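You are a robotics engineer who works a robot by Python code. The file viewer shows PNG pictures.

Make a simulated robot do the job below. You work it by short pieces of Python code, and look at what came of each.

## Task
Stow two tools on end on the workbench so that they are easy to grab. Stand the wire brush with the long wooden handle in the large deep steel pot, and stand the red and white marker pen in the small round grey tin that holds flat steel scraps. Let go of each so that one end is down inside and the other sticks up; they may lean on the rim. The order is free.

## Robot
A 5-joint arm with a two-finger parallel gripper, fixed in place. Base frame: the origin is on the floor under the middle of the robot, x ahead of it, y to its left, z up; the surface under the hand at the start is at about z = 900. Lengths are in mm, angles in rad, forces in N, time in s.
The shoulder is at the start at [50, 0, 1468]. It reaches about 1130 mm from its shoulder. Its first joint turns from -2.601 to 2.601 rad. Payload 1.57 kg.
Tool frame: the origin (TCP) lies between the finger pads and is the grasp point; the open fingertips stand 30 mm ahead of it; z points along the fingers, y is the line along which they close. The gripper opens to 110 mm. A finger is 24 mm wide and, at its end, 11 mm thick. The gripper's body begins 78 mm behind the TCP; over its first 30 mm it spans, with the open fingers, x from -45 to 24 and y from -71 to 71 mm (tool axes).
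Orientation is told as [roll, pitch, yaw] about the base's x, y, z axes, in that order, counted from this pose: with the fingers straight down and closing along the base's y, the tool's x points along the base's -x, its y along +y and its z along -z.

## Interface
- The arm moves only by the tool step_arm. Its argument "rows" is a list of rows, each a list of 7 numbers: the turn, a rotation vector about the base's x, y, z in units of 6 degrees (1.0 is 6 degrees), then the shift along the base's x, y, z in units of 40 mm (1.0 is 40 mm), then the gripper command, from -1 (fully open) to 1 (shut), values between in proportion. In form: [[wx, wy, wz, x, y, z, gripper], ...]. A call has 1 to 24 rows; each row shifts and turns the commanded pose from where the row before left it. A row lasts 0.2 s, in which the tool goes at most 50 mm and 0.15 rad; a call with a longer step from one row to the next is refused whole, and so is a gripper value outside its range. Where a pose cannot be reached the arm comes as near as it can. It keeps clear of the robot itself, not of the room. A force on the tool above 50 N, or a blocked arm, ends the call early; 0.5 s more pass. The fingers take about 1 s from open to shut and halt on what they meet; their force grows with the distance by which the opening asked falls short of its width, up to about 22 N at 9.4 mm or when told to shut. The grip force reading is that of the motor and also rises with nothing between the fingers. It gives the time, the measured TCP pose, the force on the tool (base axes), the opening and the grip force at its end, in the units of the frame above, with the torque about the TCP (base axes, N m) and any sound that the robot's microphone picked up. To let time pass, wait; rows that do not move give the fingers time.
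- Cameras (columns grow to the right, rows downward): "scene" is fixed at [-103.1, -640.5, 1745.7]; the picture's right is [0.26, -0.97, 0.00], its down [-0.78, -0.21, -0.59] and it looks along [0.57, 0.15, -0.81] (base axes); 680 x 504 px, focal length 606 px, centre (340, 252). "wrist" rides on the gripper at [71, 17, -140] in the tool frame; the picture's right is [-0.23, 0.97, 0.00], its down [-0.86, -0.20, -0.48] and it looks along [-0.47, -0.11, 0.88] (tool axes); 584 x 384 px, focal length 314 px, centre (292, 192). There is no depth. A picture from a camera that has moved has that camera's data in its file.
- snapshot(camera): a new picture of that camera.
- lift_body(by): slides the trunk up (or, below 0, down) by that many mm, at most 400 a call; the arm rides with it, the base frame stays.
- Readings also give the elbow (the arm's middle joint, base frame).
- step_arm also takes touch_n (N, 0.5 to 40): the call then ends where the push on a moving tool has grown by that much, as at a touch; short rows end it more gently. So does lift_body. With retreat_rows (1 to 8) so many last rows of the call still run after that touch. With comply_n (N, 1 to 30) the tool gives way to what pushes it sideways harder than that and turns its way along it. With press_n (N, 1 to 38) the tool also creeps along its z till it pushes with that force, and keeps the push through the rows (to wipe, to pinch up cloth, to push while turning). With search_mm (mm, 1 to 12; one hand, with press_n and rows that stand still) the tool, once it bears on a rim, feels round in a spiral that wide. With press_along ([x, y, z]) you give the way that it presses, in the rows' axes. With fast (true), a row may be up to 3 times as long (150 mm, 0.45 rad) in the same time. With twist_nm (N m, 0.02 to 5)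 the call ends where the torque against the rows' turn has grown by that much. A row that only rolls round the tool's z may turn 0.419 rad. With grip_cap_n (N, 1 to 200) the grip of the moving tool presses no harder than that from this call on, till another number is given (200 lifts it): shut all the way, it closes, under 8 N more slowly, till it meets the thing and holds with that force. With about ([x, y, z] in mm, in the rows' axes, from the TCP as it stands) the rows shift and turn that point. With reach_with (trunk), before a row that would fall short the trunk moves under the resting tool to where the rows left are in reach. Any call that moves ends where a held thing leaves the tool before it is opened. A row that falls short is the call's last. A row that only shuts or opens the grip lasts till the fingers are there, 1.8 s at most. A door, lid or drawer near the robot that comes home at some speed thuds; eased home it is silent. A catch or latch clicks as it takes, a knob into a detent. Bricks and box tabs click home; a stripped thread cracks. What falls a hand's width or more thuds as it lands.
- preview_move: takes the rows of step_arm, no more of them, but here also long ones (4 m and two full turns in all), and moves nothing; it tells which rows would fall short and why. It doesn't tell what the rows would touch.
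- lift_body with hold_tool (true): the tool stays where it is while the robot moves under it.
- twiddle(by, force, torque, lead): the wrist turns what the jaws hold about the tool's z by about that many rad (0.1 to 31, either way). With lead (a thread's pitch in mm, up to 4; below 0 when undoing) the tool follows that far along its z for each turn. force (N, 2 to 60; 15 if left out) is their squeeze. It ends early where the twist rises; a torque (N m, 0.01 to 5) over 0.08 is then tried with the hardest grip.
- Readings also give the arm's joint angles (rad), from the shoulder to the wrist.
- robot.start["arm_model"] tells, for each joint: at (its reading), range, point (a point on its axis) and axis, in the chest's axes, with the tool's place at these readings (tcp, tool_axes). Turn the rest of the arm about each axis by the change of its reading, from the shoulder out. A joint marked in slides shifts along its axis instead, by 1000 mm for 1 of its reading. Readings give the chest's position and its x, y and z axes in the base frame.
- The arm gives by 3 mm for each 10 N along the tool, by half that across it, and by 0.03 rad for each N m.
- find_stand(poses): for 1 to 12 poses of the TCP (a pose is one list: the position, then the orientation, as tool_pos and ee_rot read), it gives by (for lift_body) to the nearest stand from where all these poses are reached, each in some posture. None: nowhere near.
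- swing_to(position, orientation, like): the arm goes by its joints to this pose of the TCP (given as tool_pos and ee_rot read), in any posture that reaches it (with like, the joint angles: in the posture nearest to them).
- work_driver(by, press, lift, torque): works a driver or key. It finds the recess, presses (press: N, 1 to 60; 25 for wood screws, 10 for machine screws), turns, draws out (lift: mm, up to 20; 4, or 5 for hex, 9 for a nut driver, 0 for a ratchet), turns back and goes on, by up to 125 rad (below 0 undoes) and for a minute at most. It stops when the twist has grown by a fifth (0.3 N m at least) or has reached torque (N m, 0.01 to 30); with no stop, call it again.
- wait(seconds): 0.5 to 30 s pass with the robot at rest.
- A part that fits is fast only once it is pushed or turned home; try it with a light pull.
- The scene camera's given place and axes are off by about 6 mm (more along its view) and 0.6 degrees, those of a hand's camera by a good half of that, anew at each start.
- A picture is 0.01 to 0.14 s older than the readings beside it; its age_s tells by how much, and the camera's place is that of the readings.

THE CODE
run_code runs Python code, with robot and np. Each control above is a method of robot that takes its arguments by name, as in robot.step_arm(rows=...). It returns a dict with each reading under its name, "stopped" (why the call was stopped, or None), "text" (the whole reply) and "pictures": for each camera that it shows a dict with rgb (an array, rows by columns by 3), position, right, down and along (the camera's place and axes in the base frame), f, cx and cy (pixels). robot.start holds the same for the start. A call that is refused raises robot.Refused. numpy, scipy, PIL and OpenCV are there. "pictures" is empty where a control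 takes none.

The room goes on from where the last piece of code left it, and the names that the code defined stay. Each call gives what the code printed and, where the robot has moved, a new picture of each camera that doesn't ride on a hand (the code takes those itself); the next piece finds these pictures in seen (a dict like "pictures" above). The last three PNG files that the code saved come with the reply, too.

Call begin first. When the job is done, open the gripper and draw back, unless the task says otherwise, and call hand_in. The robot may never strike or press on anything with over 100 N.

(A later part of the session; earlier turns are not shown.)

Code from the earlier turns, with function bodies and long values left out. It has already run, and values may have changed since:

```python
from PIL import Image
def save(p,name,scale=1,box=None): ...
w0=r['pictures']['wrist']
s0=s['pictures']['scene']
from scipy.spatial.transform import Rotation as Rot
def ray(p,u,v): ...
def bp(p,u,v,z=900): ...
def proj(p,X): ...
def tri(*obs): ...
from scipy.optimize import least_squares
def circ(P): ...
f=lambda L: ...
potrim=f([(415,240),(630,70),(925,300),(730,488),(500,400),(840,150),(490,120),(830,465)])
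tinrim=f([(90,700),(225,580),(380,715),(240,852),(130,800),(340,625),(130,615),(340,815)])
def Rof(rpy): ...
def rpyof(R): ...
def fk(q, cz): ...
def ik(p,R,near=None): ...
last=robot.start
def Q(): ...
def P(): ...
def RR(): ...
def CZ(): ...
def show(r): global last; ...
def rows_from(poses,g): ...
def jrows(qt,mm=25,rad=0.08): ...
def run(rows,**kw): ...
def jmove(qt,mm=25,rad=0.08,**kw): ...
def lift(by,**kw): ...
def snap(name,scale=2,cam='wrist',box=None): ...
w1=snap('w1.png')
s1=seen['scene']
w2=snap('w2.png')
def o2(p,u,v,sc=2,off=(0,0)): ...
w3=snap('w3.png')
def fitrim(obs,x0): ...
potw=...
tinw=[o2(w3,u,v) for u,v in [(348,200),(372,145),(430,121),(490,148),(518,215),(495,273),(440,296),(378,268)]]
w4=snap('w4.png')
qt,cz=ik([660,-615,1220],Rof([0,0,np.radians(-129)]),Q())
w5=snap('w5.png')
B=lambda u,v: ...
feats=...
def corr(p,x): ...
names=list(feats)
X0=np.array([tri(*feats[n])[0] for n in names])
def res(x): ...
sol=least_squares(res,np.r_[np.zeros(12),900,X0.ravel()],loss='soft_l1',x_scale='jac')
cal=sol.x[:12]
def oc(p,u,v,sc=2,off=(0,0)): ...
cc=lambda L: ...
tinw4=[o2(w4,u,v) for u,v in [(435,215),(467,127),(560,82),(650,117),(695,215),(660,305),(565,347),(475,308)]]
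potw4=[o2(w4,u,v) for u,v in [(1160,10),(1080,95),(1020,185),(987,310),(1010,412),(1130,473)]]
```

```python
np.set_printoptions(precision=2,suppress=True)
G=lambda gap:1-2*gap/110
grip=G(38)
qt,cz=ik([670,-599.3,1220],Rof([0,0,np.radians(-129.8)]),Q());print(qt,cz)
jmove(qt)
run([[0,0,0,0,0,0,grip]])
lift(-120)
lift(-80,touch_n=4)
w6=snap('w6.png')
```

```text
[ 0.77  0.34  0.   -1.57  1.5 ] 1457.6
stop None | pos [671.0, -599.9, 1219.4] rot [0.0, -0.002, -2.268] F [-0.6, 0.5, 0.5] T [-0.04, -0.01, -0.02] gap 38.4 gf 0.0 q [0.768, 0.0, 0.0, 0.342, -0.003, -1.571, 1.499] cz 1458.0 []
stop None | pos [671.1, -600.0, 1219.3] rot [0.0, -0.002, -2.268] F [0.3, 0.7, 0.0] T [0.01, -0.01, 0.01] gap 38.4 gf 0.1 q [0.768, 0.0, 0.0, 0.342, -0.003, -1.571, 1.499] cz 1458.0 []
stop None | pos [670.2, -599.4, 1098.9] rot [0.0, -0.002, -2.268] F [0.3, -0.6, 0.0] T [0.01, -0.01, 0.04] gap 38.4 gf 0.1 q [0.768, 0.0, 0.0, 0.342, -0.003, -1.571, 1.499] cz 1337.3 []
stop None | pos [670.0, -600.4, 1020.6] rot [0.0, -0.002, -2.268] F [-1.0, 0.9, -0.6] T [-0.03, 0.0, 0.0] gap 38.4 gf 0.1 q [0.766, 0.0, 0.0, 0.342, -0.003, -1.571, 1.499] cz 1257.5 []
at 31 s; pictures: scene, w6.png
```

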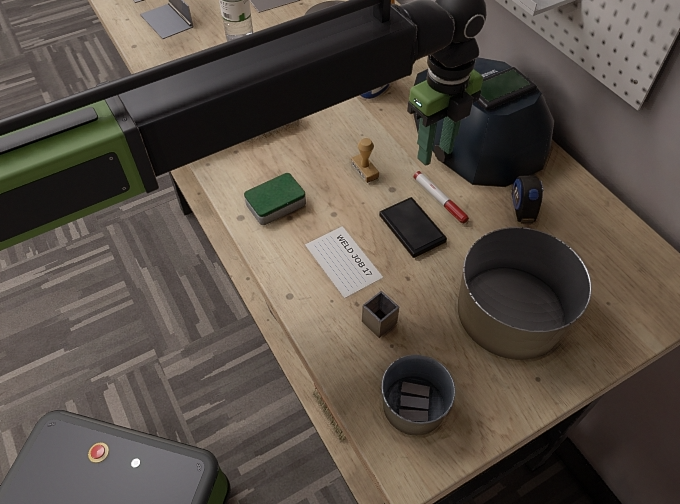

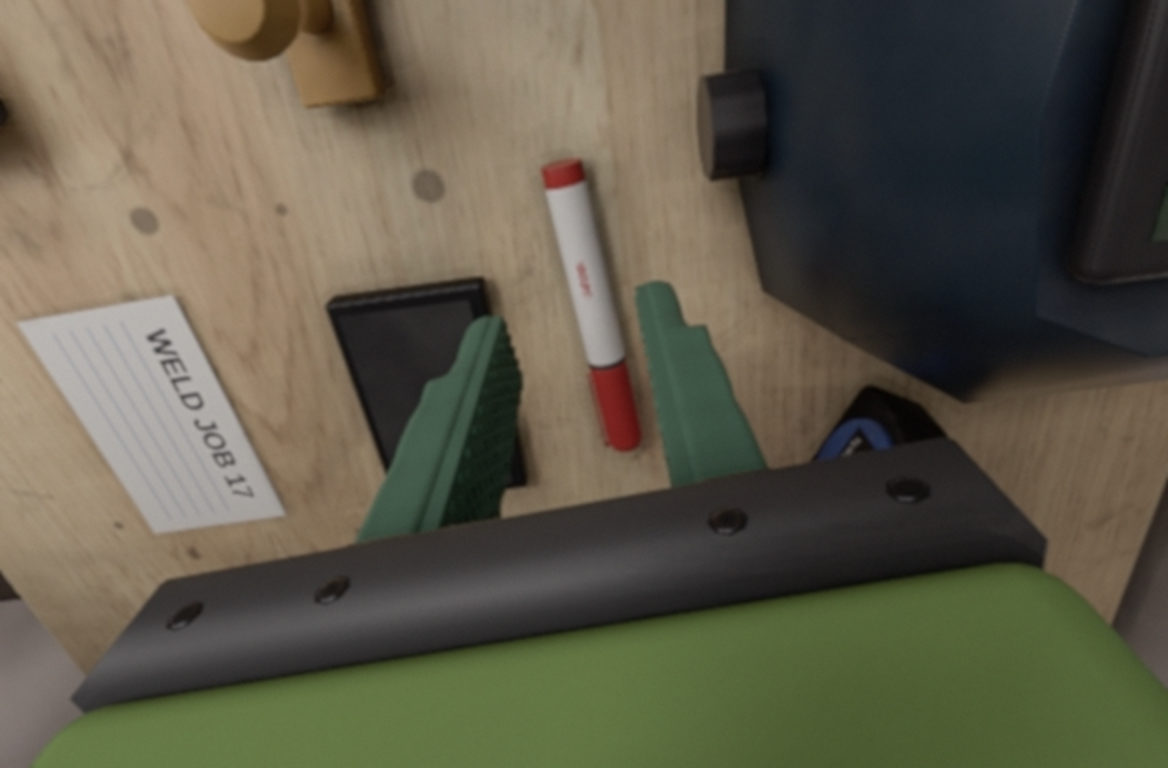

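```python
np.set_printoptions(precision=1,suppress=True)
def T(X): return RR().T@(np.array(X)-P())
for n,u,v in [('tail',562,165),('mid',607,365),('cap',625,448)]:
    X=bp(*oc(w6,u,v),z=906);print(n,X,T(X))
print('width',np.linalg.norm(bp(*oc(w6,567,275),z=906)-bp(*oc(w6,606,268),z=906)))
X,e=tri(oc(w6,625,449),oc(w5,598,280),oc(s0,934,442));print(X,e,T(X))
X,e=tri(oc(w6,1037,315),oc(w5,783,143));print('ridge',X,e,T(X))
X,e=tri(oc(w6,762,290),oc(w5,686,176));print('base',X,e,T(X))
X,e=tri(oc(w6,1076,275),oc(w5,795,115),oc(s0,975,215));print('visor',X,e,T(X))
for u,v,y in [(503,320,-19.2),(521,378,-19.2),(637,288,19.2)]:
    o,d=ray(*oc(w6,u,v));o=T(o);d=RR().T@d;print('fingertip',o+d*(30-o[2])/d[2])
```

```text
tail [ 694.8 -572.4  906. ] [ 37.6   1.1 114.5]
mid [ 636.4 -640.4  906. ] [-52.   -0.1 114.7]
cap [ 605.7 -675.7  906. ] [-98.8  -1.  114.8]
width 16.827857465908007
[ 605.8 -675.5  906. ] [0.6, 1.5, 1.0] [-98.6  -1.  114.8]
ridge [ 751.8 -675.5 1022.5] [3.4, 1.6] [ -5.1 110.9  -1.9]
base [ 703.2 -677.2  892.9] [0.5, 0.3] [-37.3  74.8 127.8]
visor [ 763.  -669.4 1028.7] [1.3, 0.9, 0.7] [  6.8 115.6  -8.1]
fingertip [ 11.5 -20.4  30. ]
fingertip [ -8.4 -20.5  30. ]
fingertip [12.3 20.  30. ]
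at 31 s; pictures: none, as the robot has not moved
```

```python
np.set_printoptions(precision=2,suppress=True)
lift(-75,touch_n=4)
w7=snap('w7.png')
save(robot.snapshot(camera='scene')['pictures']['scene'],'a.png',4,(340,70,560,260))
```

```text
stop None | pos [668.1, -598.2, 944.5] rot [0.0, -0.002, -2.268] F [-0.5, -0.5, -0.6] T [0.01, 0.01, 0.05] gap 38.4 gf 0.1 q [0.768, 0.0, 0.0, 0.342, -0.003, -1.571, 1.499] cz 1182.6 []
at 36 s; pictures: scene, w7.png, a.png
```

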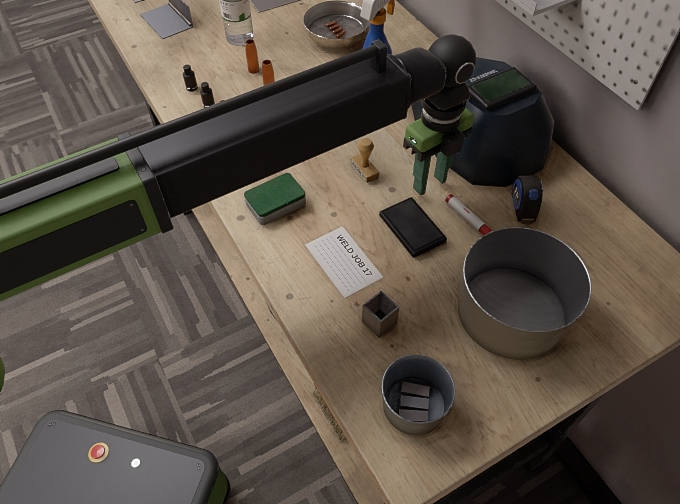

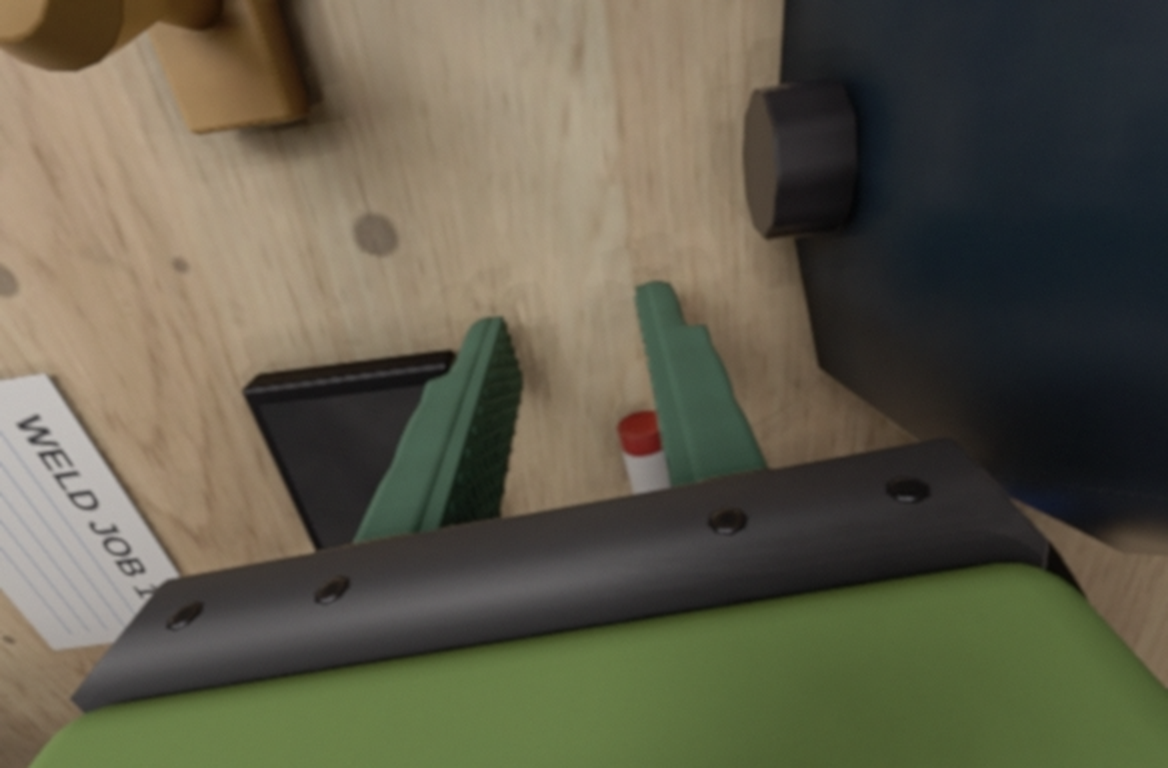

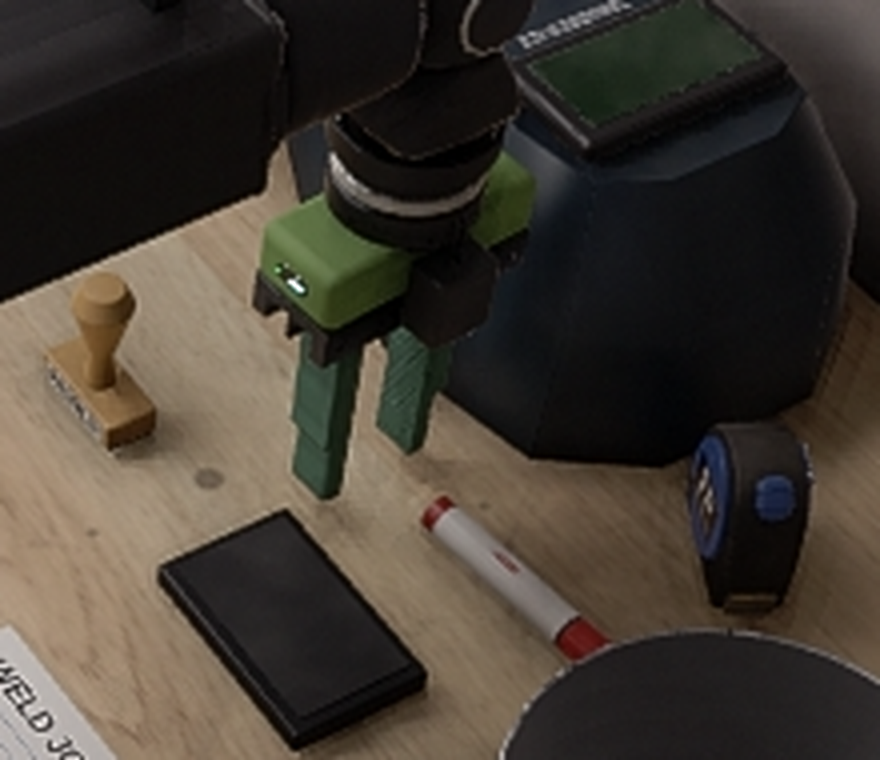

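```python
print(last['text'])
sA=seen['scene']
lift(130)
w8=snap('w8.png')
show(robot.wait(seconds=2))
w9=robot.snapshot(camera='wrist')['pictures']['wrist']
sB=snap('a.png',4,'scene',(340,120,620,370))
print(np.abs(w8['rgb'].astype(int)-w9['rgb']).max())
```

```text
time: 35.7
tool_pos: [668.1, -598.2, 944.5]
ee_rot: [0.0, -0.002, -2.268]
contact_force: [-0.5, -0.5, -0.6]
torque: [0.01, 0.01, 0.05]
finger_gap: 38.4
gripper_force: 0.1
joint angles: [0.768, 0.0, 0.0, 0.342, -0.003, -1.571, 1.499]
elbow: [597.3, -530.7, 1182.3]
trunk travel left (down, up): [-678.0, 292.0]
chest position: [-0.3, 0.1, 1182.6]
chest axes: [[1.0, 0.0, 0.0001], [0.0, 1.0, 0.0], [-0.0001, 0.0, 1.0]]
stop None | pos [669.1, -598.0, 1073.0] rot [0.0, -0.002, -2.268] F [-0.1, 0.1, -1.1] T [0.01, 0.0, -0.03] gap 38.4 gf 0.0 q [0.768, 0.0, 0.0, 0.342, -0.003, -1.571, 1.499] cz 1312.2 []
stop None | pos [669.1, -598.0, 1073.1] rot [0.0, -0.002, -2.268] F [-0.5, -0.5, 0.3] T [0.0, 0.03, 0.02] gap 38.4 gf 0.1 q [0.768, 0.0, 0.0, 0.342, -0.003, -1.571, 1.499] cz 1312.2 []
16
at 40 s; pictures: scene, w8.png, a.png
```

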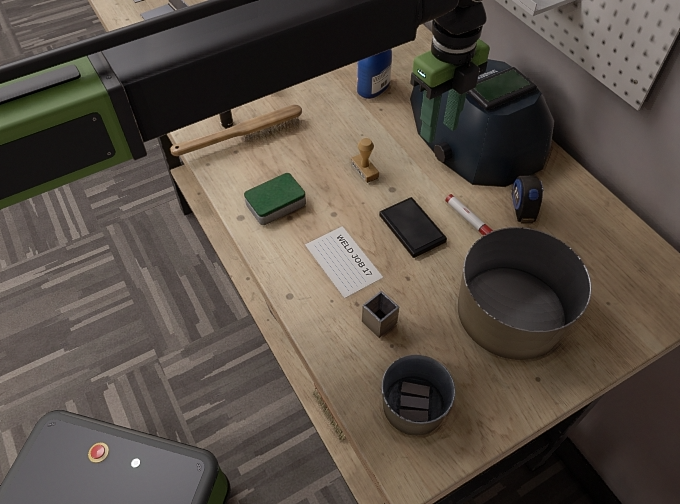

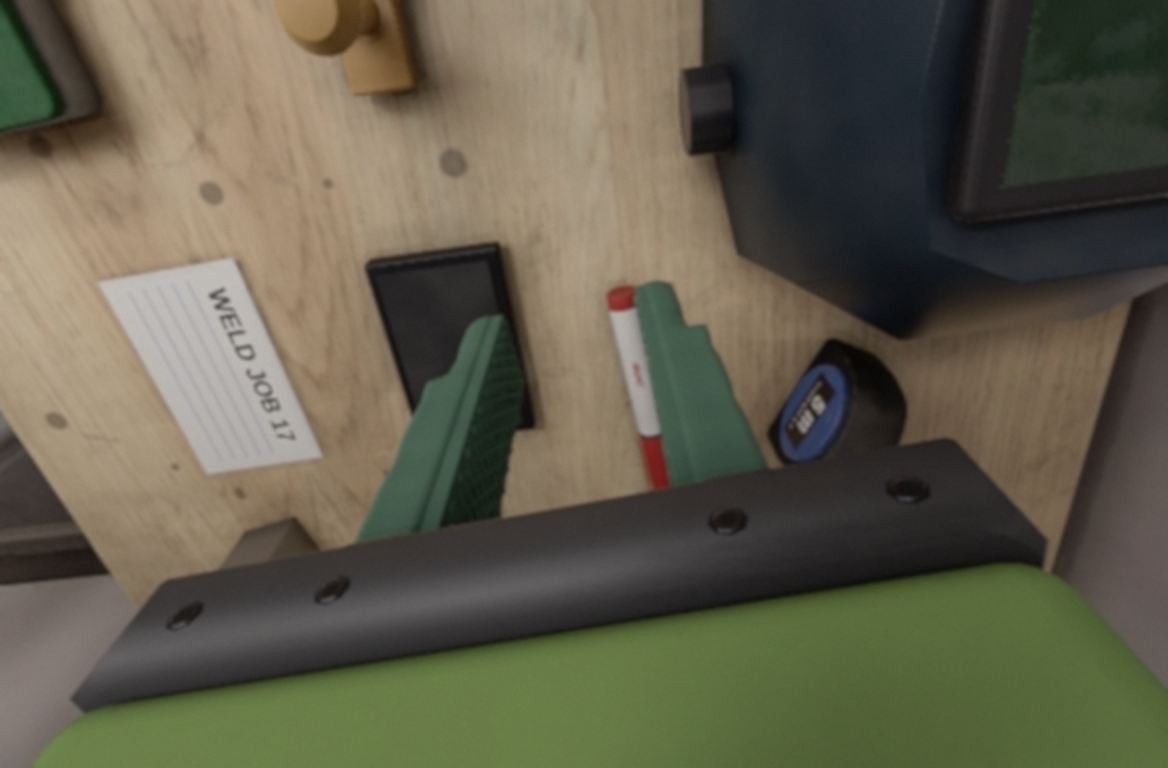

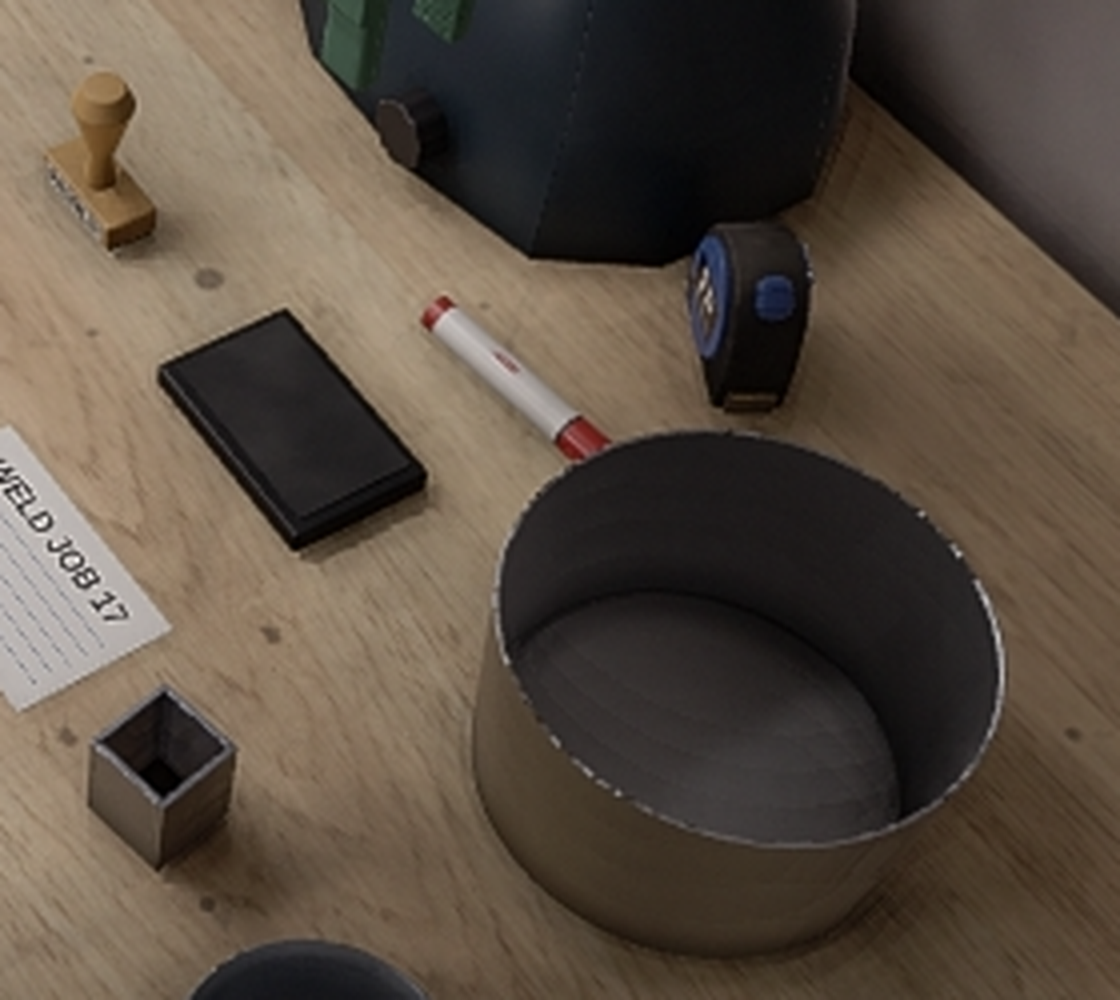

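```python
A1,e=tri(oc(w8,621,290),oc(w7,640,420),oc(sB,432,310,4,(340,120)));print(A1,e)
A2,e=tri(oc(w8,654,436),oc(sB,570,430,4,(340,120)));print(A2,e)
a=(A2-A1)[:2];a/=np.linalg.norm(a);hd=np.arctan2(a[1],a[0]);print(np.degrees(hd),np.linalg.norm(A2-A1))
gp=A1[:2]+a*36;print(gp)
qt,cz=ik([*gp,1073],Rof([0,0,hd]),Q());print(qt,cz)
jmove(qt)
lift(-55,touch_n=4)
w10=snap('w10.png')
```

```text
[ 653.45 -636.77  904.43] [0.5, 1.4, 0.3]
[ 595.93 -705.45  909.7 ] [0.6, 0.4]
-129.94719823661868 89.73536581131964
[ 630.34 -664.37]
[ 0.85  0.36  0.   -1.57  1.41] 1310.6
stop None | pos [628.2, -663.4, 1075.0] rot [0.0, -0.001, -2.268] F [-0.6, -0.3, -0.3] T [-0.03, 0.02, -0.02] gap 38.4 gf 0.1 q [0.852, 0.0, 0.0, 0.361, -0.002, -1.571, 1.415] cz 1313.6 []
stop None | pos [629.2, -664.8, 1018.7] rot [0.0, -0.002, -2.268] F [-0.6, -1.0, -0.3] T [0.05, 0.02, 0.04] gap 38.4 gf 0.0 q [0.852, 0.0, 0.0, 0.361, -0.003, -1.571, 1.415] cz 1257.0 []
at 45 s; pictures: scene, w10.png
```

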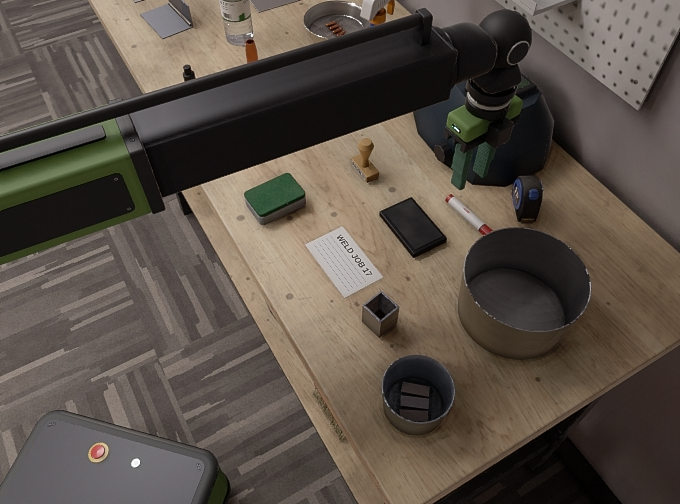

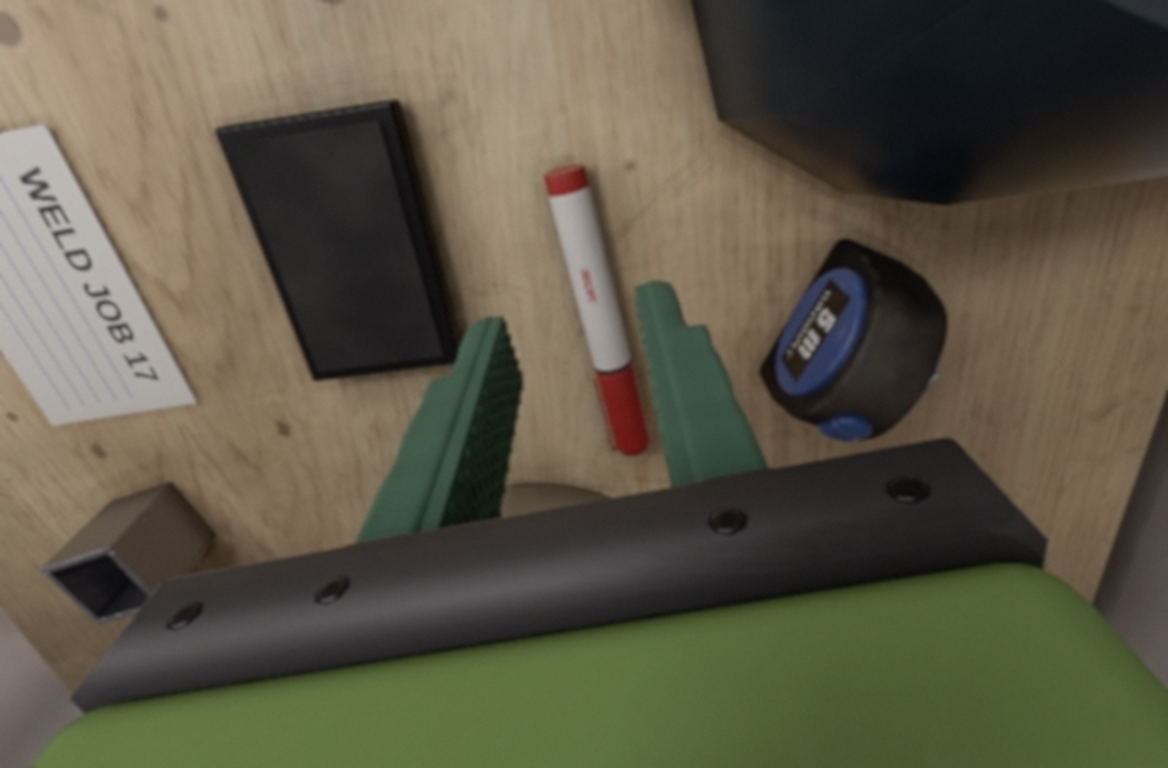

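```python
for n,u,v in [('tail',565,172),('mid',614,370),('cap',632,452)]:
    X=bp(*oc(w10,u,v),z=906);print(n,X,T(X))
lift(-75,touch_n=4)
w11=snap('w11.png')
```

```text
tail [ 653.17 -639.8   906.  ] [ 34.78   2.33 112.63]
mid [ 596.29 -709.4   906.  ] [-55.1    3.4  112.81]
cap [ 565.97 -744.75  906.  ] [-101.66    2.86  112.9 ]
stop None | pos [629.4, -663.2, 944.1] rot [0.0, -0.002, -2.268] F [-0.4, 0.9, 0.8] T [-0.01, 0.0, -0.02] gap 38.4 gf 0.1 q [0.852, 0.0, 0.0, 0.361, -0.003, -1.571, 1.415] cz 1182.2 []
at 50 s; pictures: scene, w11.png
```

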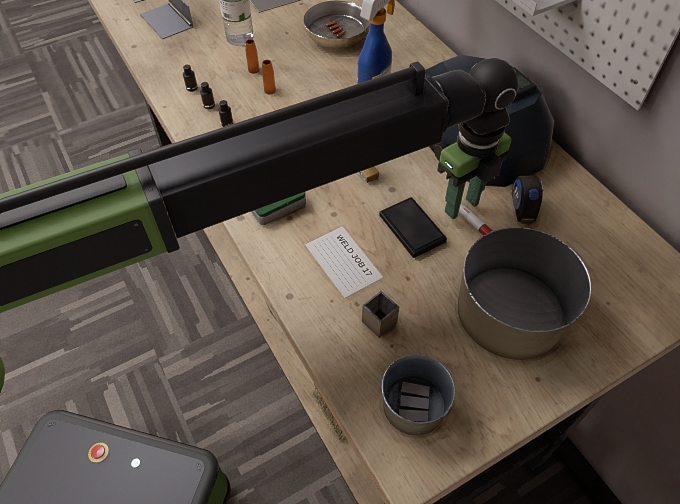

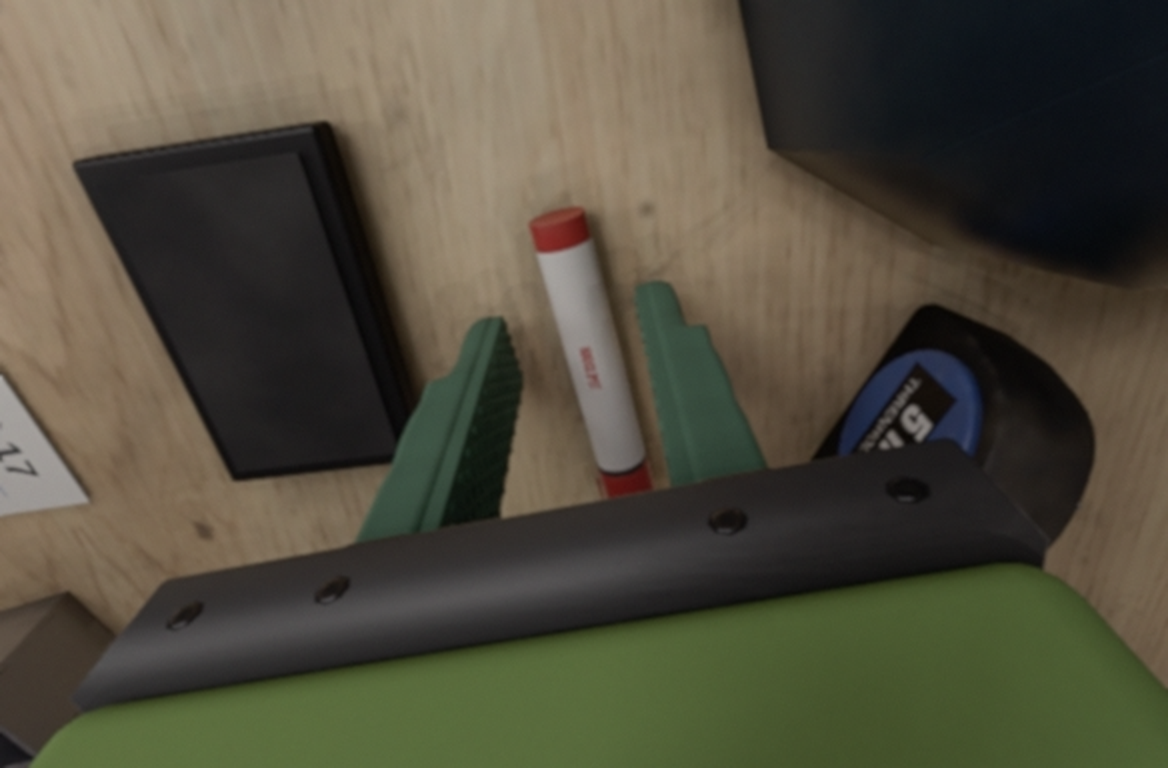

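```python
for n,u,v in [('tail',557,217),('mid',624,469)]:
    X=bp(*oc(w11,u,v),z=906);print(n,X,T(X))
def shift(d,n=1,**kw):
    d=np.array(d,float)/n/40
    return run([[0,0,0,*map(float,d),float(grip)]]*n,**kw)
shift(RR()[:,1]*[1,1,0]*2.5)
lift(-9,touch_n=2.5)
if not last['stopped']: lift(-5,touch_n=2.5)
w12=snap('w12.png')
```

```text
tail [ 652.12 -638.62  906.  ] [33.5   1.63 38.03]
mid [ 594.57 -709.4   906.  ] [-57.71   2.96  38.22]
stop None | pos [631.9, -664.4, 943.1] rot [0.0, -0.002, -2.268] F [0.5, 0.2, 0.2] T [0.03, -0.02, -0.02] gap 38.4 gf 0.0 q [0.85, 0.0, 0.0, 0.363, -0.003, -1.571, 1.415] cz 1182.1 []
stop None | pos [631.5, -665.1, 936.1] rot [0.0, -0.002, -2.268] F [0.5, -0.9, -0.1] T [-0.01, 0.0, -0.01] gap 38.4 gf 0.1 q [0.85, 0.0, 0.0, 0.363, -0.003, -1.571, 1.415] cz 1174.1 []
stop None | pos [632.0, -665.3, 930.6] rot [0.0, -0.002, -2.268] F [0.0, 0.0, 0.1] T [0.04, -0.01, 0.0] gap 38.4 gf 0.1 q [0.852, 0.0, 0.0, 0.363, -0.003, -1.571, 1.415] cz 1169.9 []
at 53 s; pictures: scene, w12.png
```

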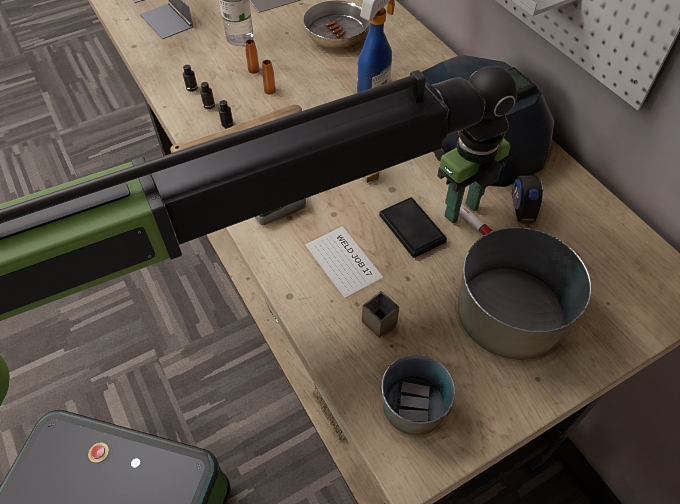

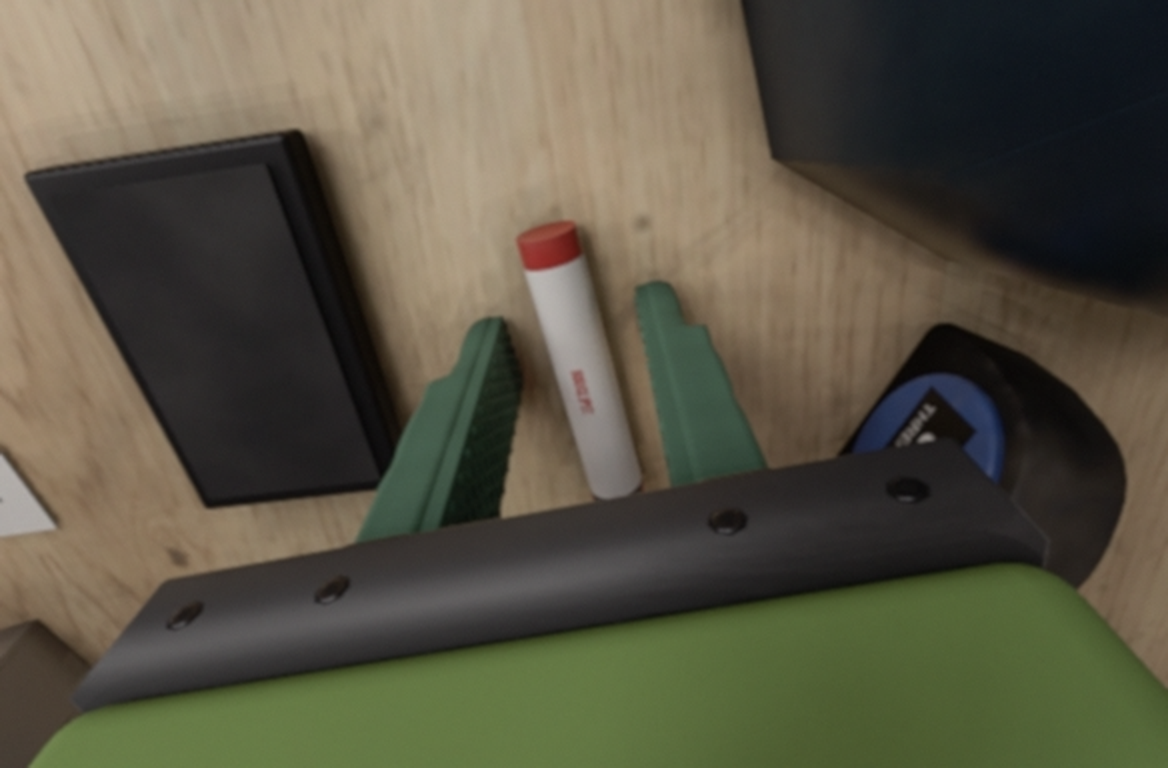

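```python
lift(-2,touch_n=2.5)
if last['stopped'] or last['contact_force'][2]>2: lift(2)
grip=1.0
run([[0,0,0,0,0,0,G(24)]])
run([[0,0,0,0,0,0,grip]]*2)
zgm=P()[2]
lift(30,touch_n=8)
w13=snap('w13.png')
```

```text
stop the force on the tool changed by as much as was asked; the commanded pose is now the measured one | pos [631.7, -665.1, 930.1] rot [0.0, -0.001, -2.268] F [0.1, -0.3, 3.7] T [0.02, -0.03, 0.01] gap 37.9 gf 0.0 q [0.852, 0.0, 0.0, 0.363, -0.002, -1.571, 1.415] cz 1167.4 []
stop None | pos [631.6, -664.9, 931.7] rot [0.0, -0.002, -2.268] F [0.6, -0.3, -0.2] T [0.0, 0.02, -0.04] gap 38.5 gf 0.2 q [0.852, 0.0, 0.0, 0.363, -0.003, -1.571, 1.415] cz 1168.7 []
stop None | pos [631.6, -664.9, 931.7] rot [0.0, -0.002, -2.268] F [-0.4, -0.2, 0.4] T [-0.02, 0.05, 0.05] gap 24.3 gf 0.1 q [0.852, 0.0, 0.0, 0.363, -0.003, -1.571, 1.415] cz 1168.8 []
stop None | pos [632.1, -664.9, 931.7] rot [0.0, -0.002, -2.268] F [-0.5, -0.2, -1.0] T [-0.01, 0.04, -0.03] gap 15.8 gf 22.2 q [0.85, 0.0, 0.0, 0.363, -0.003, -1.571, 1.415] cz 1168.8 []
stop None | pos [632.5, -664.2, 962.3] rot [0.0, -0.002, -2.268] F [-0.6, -1.5, 0.3] T [0.0, 0.0, 0.0] gap 15.9 gf 21.8 q [0.85, 0.0, 0.0, 0.363, -0.003, -1.571, 1.415] cz 1200.4 []
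at 59 s; pictures: scene, w13.png
```

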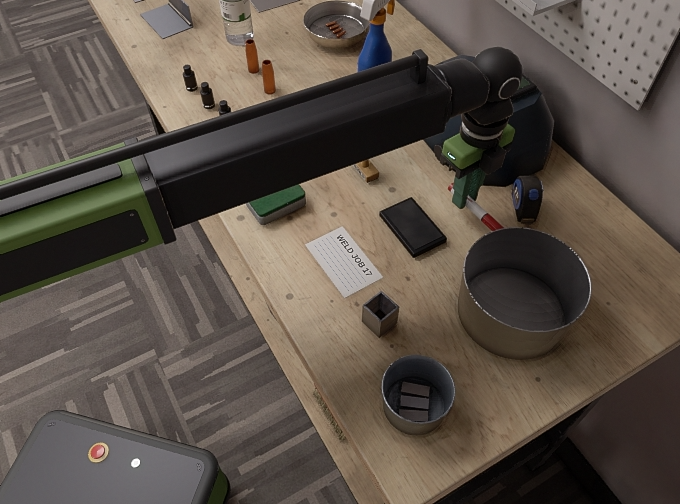

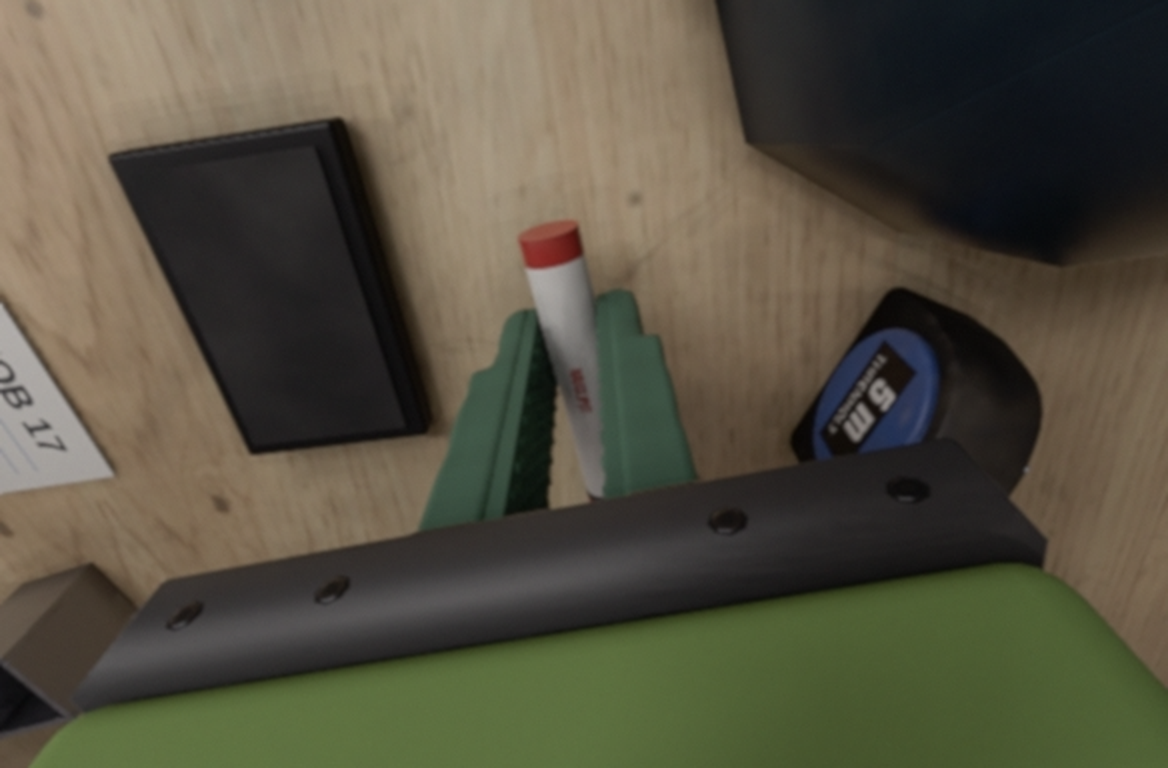

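```python
lift(210)
feats['kF']=feats['kF'][:3]+[o2(w6,194,552),o2(w8,239,493),o2(w10,283,428),o2(w11,203,530),o2(w12,178,556),o2(w13,220,503)]
feats['kD']+= [o2(w6,428,186),o2(w7,376,234),o2(w8,453,162)]
feats['kC']+= [o2(w6,145,220),o2(w8,210,192)]
feats['kK']=[o2(w5,635,198),o2(w10,630,165),o2(w11,646,209),o2(w12,642,222),o2(w13,635,199)]
feats['card1']+=[o2(w6,19,321),o2(w8,99,281)]
feats['card2']+=[o2(w6,174,295),o2(w7,49,375),o2(w8,234,258),o2(w10,46,125)]
feats['card3']+=[o2(w6,286,515),o2(w8,323,457),o2(w10,197,403),o2(w11,90,503),o2(w12,57,529),o2(w13,114,476)]
feats['card4']+=[o2(w6,155,533),o2(w8,206,474),o2(w10,53,425)]
names=list(feats)
X0=np.array([tri(*feats[n])[0] for n in names])
def res(x):
    r=[*(x[:3]/3),*(x[3:6]/0.005),*(x[6:9]/7),*(x[9:12]/0.009),(x[12]-900)/0.2]
    X=x[13:].reshape(-1,3)
    for n,Xi in zip(names,X):
        for p,u,v in feats[n]: r+=list((proj(corr(p,x),Xi)-[u,v])/0.7)
        if n[0] in 'ck': r.append((Xi[2]-x[12])/0.4)
    return np.array(r)
sol=least_squares(res,np.r_[np.zeros(12),900,X0.ravel()],loss='soft_l1',x_scale='jac')
cal=sol.x[:12];print(cal[:3],np.degrees(cal[3:6]),cal[6:9],np.degrees(cal[9:12]),'bench',sol.x[12],'rms',np.std(sol.fun))
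for n,Xi in zip(names,sol.x[13:].reshape(-1,3)): 
    if n[0] in 'sh' or n=='card3': print(n,Xi,[np.linalg.norm(proj(corr(p,cal),Xi)-[u,v]).round(1).item() for p,u,v in feats[n]])
pot,e=fitrim(cc(potw+potw4+[(s0,u,v) for u,v in potrim]+[o2(w5,490,475),o2(w5,565,452),o2(w5,640,470),o2(w0,55,330),o2(w0,15,255),o2(w0,35,400)]),[450,-780,1005,90]);print('pot',pot,e)
tin,e=fitrim(cc(tinw+tinw4+[(s0,u,v) for u,v in tinrim]),[254,-658,965,49]);print('tin',tin,e)
def orient(theta,lean,head):
    th,l,h=np.radians([theta,lean,head])
    u=np.array([np.sin(th)*np.cos(l),np.sin(th)*np.sin(l),np.cos(th)])
    z=np.array([np.cos(h),np.sin(h),0]);z[2]=-(z@u)/u[2];z/=np.linalg.norm(z)
    return np.c_[u,np.cross(z,u),z]
Rm=orient(27,205,215)
print(ik([222,-667,1100],Rm),Q())
```

```text
stop None | pos [630.8, -664.1, 1172.1] rot [0.0, -0.002, -2.268] F [0.4, -0.2, -0.7] T [-0.01, -0.02, -0.01] gap 15.9 gf 22.1 q [0.852, 0.0, 0.0, 0.363, -0.003, -1.571, 1.415] cz 1409.3 []
[ 1.94 -1.96 -6.14] [ 0.13 -0.   -0.08] [-4.69 -0.9   9.81] [-0.17 -0.07 -0.11] bench 899.9971221094204 rms 10.888247897736633
card3 [ 456.88 -559.8   900.86] [1.2, 0.8, 2.3, 0.0, 0.2, 0.2, 0.9, 1.2, 1.9, 0.4, 1.0]
hole [ 617.12 -129.67  939.25] [0.7, 0.3, 0.6, 0.7]
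sc1 [ 280.78 -628.01  907.74] [0.6, 0.7, 0.5]
sc2 [ 284.18 -667.74  907.09] [0.2, 0.1, 0.1]
sc3 [ 231.81 -674.11  908.52] [0.2, 0.4, 0.5]
sc4 [ 222.91 -634.19  909.73] [0.0, 0.0]
pot [ 448.16 -771.6   998.95   90.59] 1.0
tin [ 254.85 -651.2   959.75   49.03] 0.68
([array([ 1.01,  0.13, -1.11, -1.53, -1.51]), array([1.01, 0.13, 2.04, 1.53, 1.63])], np.float64(1206.450730166005)) [ 0.85  0.36 -0.   -1.57  1.42]
at 62 s; pictures: scene
```

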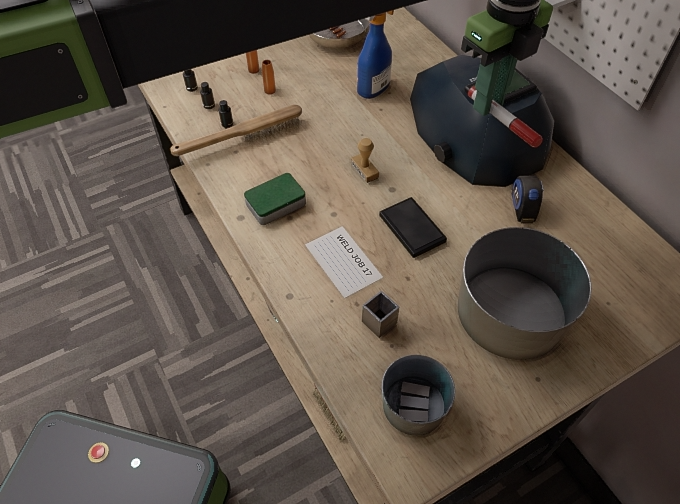

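```python
feats['kF']=[o for o in feats['kF'] if o[0] is not w6 and o[0] is not w8]
X0=np.array([tri(*feats[n])[0] for n in names])
sol=least_squares(res,np.r_[np.zeros(12),900,X0.ravel()],loss='soft_l1',x_scale='jac')
cal=sol.x[:12];print(cal[:3],np.degrees(cal[3:6]),cal[6:9],np.degrees(cal[9:12]),'bench',sol.x[12],'rms',np.std(sol.fun))
sm1=seen['scene'];Pm1,Rm1=P(),RR()
qt,cz=ik([222,-667,1100],Rm,np.array([1,0.1,-1.1,-1.5,-1.5]))
q=Q();q[:2]=qt[:2]
jmove(q,30)
q=Q();q[4]=qt[4]
jmove(q,30,0.13)
jmove(qt,25,0.1)
w14=snap('w14.png')
```

```text
[ 2.03 -1.94 -6.02] [ 0.12 -0.02 -0.06] [-4.85 -1.11  9.59] [-0.18 -0.06 -0.11] bench 899.9969877869294 rms 0.8567507428254891
stop None | pos [396.9, -548.0, 1170.1] rot [0.001, -0.003, -2.418] F [0.2, 0.5, -0.5] T [-0.02, 0.01, 0.02] gap 15.9 gf 21.7 q [1.005, 0.0, 0.0, 0.127, -0.002, -1.569, 1.414] cz 1408.9 []
stop None | pos [394.9, -545.1, 1172.1] rot [-0.003, -0.001, 0.501] F [0.3, 0.2, -0.4] T [-0.01, -0.02, -0.02] gap 15.9 gf 22.1 q [1.005, 0.0, 0.0, 0.126, 0.0, -1.567, -1.506] cz 1409.3 []
stop None | pos [220.3, -668.8, 1302.7] rot [-0.145, 1.104, 0.444] F [-0.9, 0.0, 0.5] T [0.0, -0.02, -0.01] gap 15.9 gf 21.5 q [1.009, 0.0, 0.0, 0.126, -1.108, -1.529, -1.518] cz 1408.7 []
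at 72 s; pictures: scene, w14.png
```

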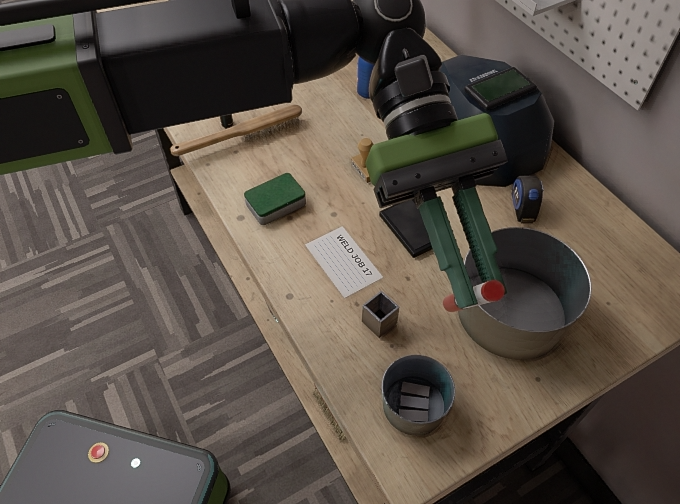

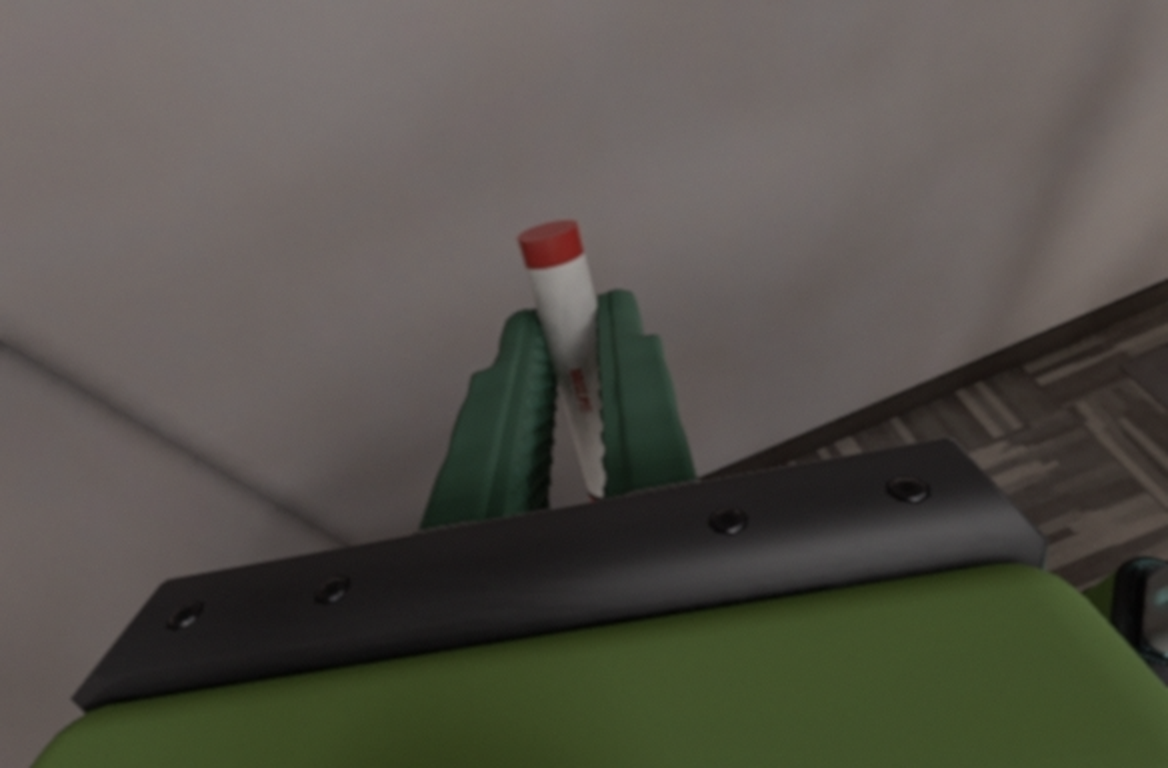

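```python
from PIL import ImageDraw
def overlay(p,name,pts,box,sc=5,circles=()):
    pc=corr(p,cal)
    im=Image.fromarray(p['rgb']).crop(box);im=im.resize((im.width*sc,im.height*sc),Image.LANCZOS);d=ImageDraw.Draw(im)
    g=lambda X:(proj(pc,X)-box[:2]+.5)*sc-.5
    for X in pts:
        u,v=g(X);d.line([u-5,v,u+5,v],fill=(0,255,255));d.line([u,v-5,u,v+5],fill=(0,255,255))
    for c in circles:
        for t in np.linspace(0,2*np.pi,24,endpoint=False):
            u,v=g([c[0]+c[3]*np.cos(t),c[1]+c[3]*np.sin(t),c[2]]);d.ellipse([u-1,v-1,u+1,v+1],fill=(255,255,0))
    im.save(name)
mt=np.array([33,0,22.7]);mc=np.array([-104,0,22.7])
overlay(sm1,'a.png',[Pm1+Rm1@mt,Pm1+Rm1@mc],(440,60,560,170),6)
ld=np.array([np.cos(np.radians(205)),np.sin(np.radians(205)),0])
foot=np.r_[tin[:2],912.3]+ld*10
Pt=foot-Rm@mc;print(Pt)
qt,cz=ik(Pt,Rm,Q());jmove(qt)
lift(985-(P()+RR()@mc)[2])
print(P()+RR()@mc,foot)
sx=robot.snapshot(camera='scene')['pictures']['scene']
overlay(sx,'b.png',[P()+RR()@mt,P()+RR()@mc],(350,290,510,450),6,[tin])
```

```text
[ 219.62 -663.74 1015.15]
stop None | pos [219.8, -663.2, 1302.7] rot [-0.154, 1.099, 0.437] F [0.0, -0.2, -0.2] T [-0.02, 0.0, 0.01] gap 15.9 gf 21.8 q [1.004, 0.0, 0.0, 0.122, -1.105, -1.532, -1.513] cz 1408.7 []
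stop None | pos [220.0, -664.8, 1088.9] rot [-0.151, 1.096, 0.439] F [-0.4, 0.8, 0.1] T [0.03, 0.02, 0.01] gap 15.9 gf 21.5 q [1.004, 0.0, 0.0, 0.122, -1.101, -1.532, -1.513] cz 1195.9 []
[ 246.42 -656.17  986.14] [ 245.79 -655.42  912.3 ]
at 76 s; pictures: scene, a.png, b.png
```

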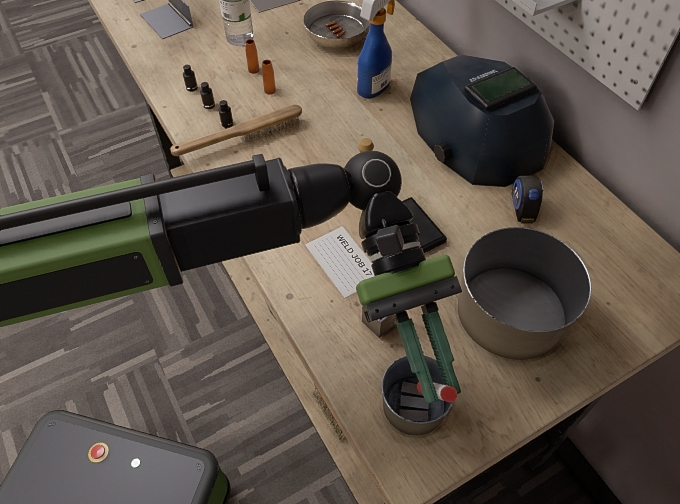

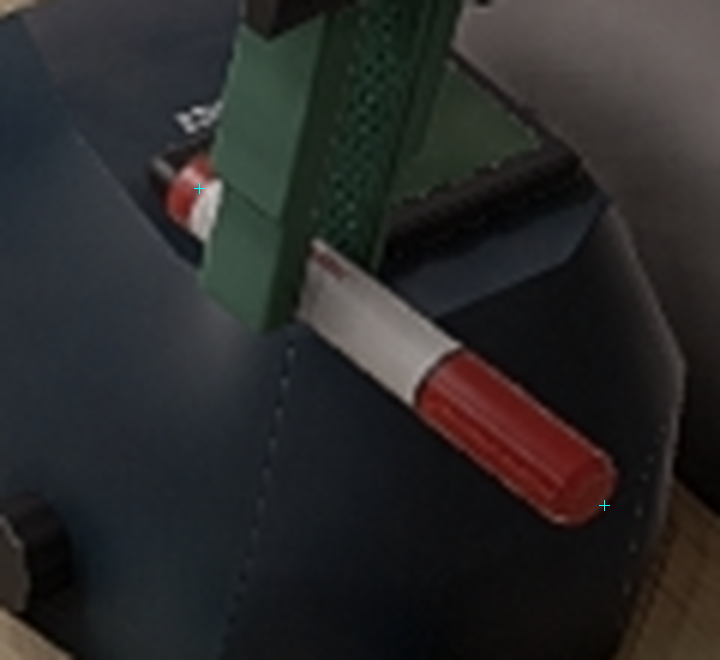

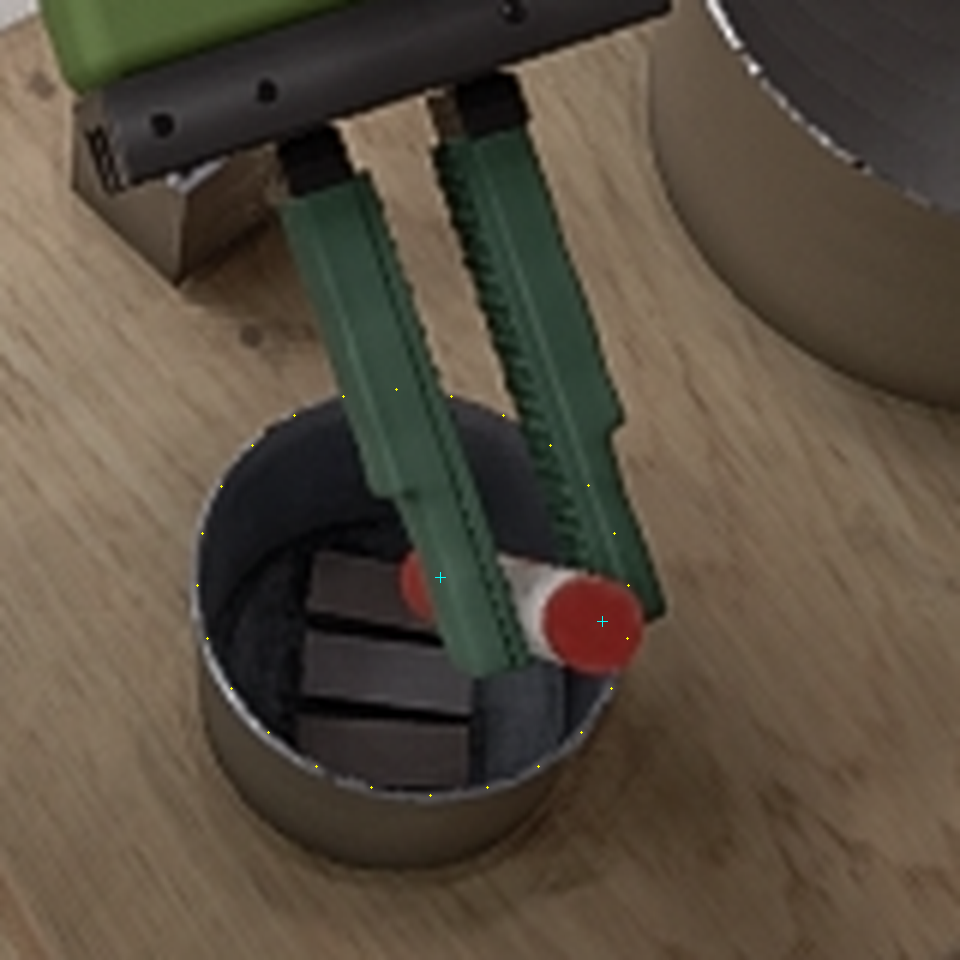

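```python
lift(922-(P()+RR()@mc)[2],touch_n=2.5)
print(P()+RR()@mc,foot)
sx=robot.snapshot(camera='scene')['pictures']['scene']
overlay(sx,'b.png',[P()+RR()@mt,P()+RR()@mc],(350,310,510,470),6,[tin])
```

```text
stop None | pos [222.2, -663.3, 1024.8] rot [-0.15, 1.095, 0.439] F [-0.7, 0.2, 1.3] T [-0.03, 0.01, -0.02] gap 15.9 gf 22.0 q [1.004, 0.0, 0.0, 0.122, -1.1, -1.532, -1.513] cz 1132.0 []
[ 248.7  -654.6   922.07] [ 245.79 -655.42  912.3 ]
at 80 s; pictures: scene, b.png
```

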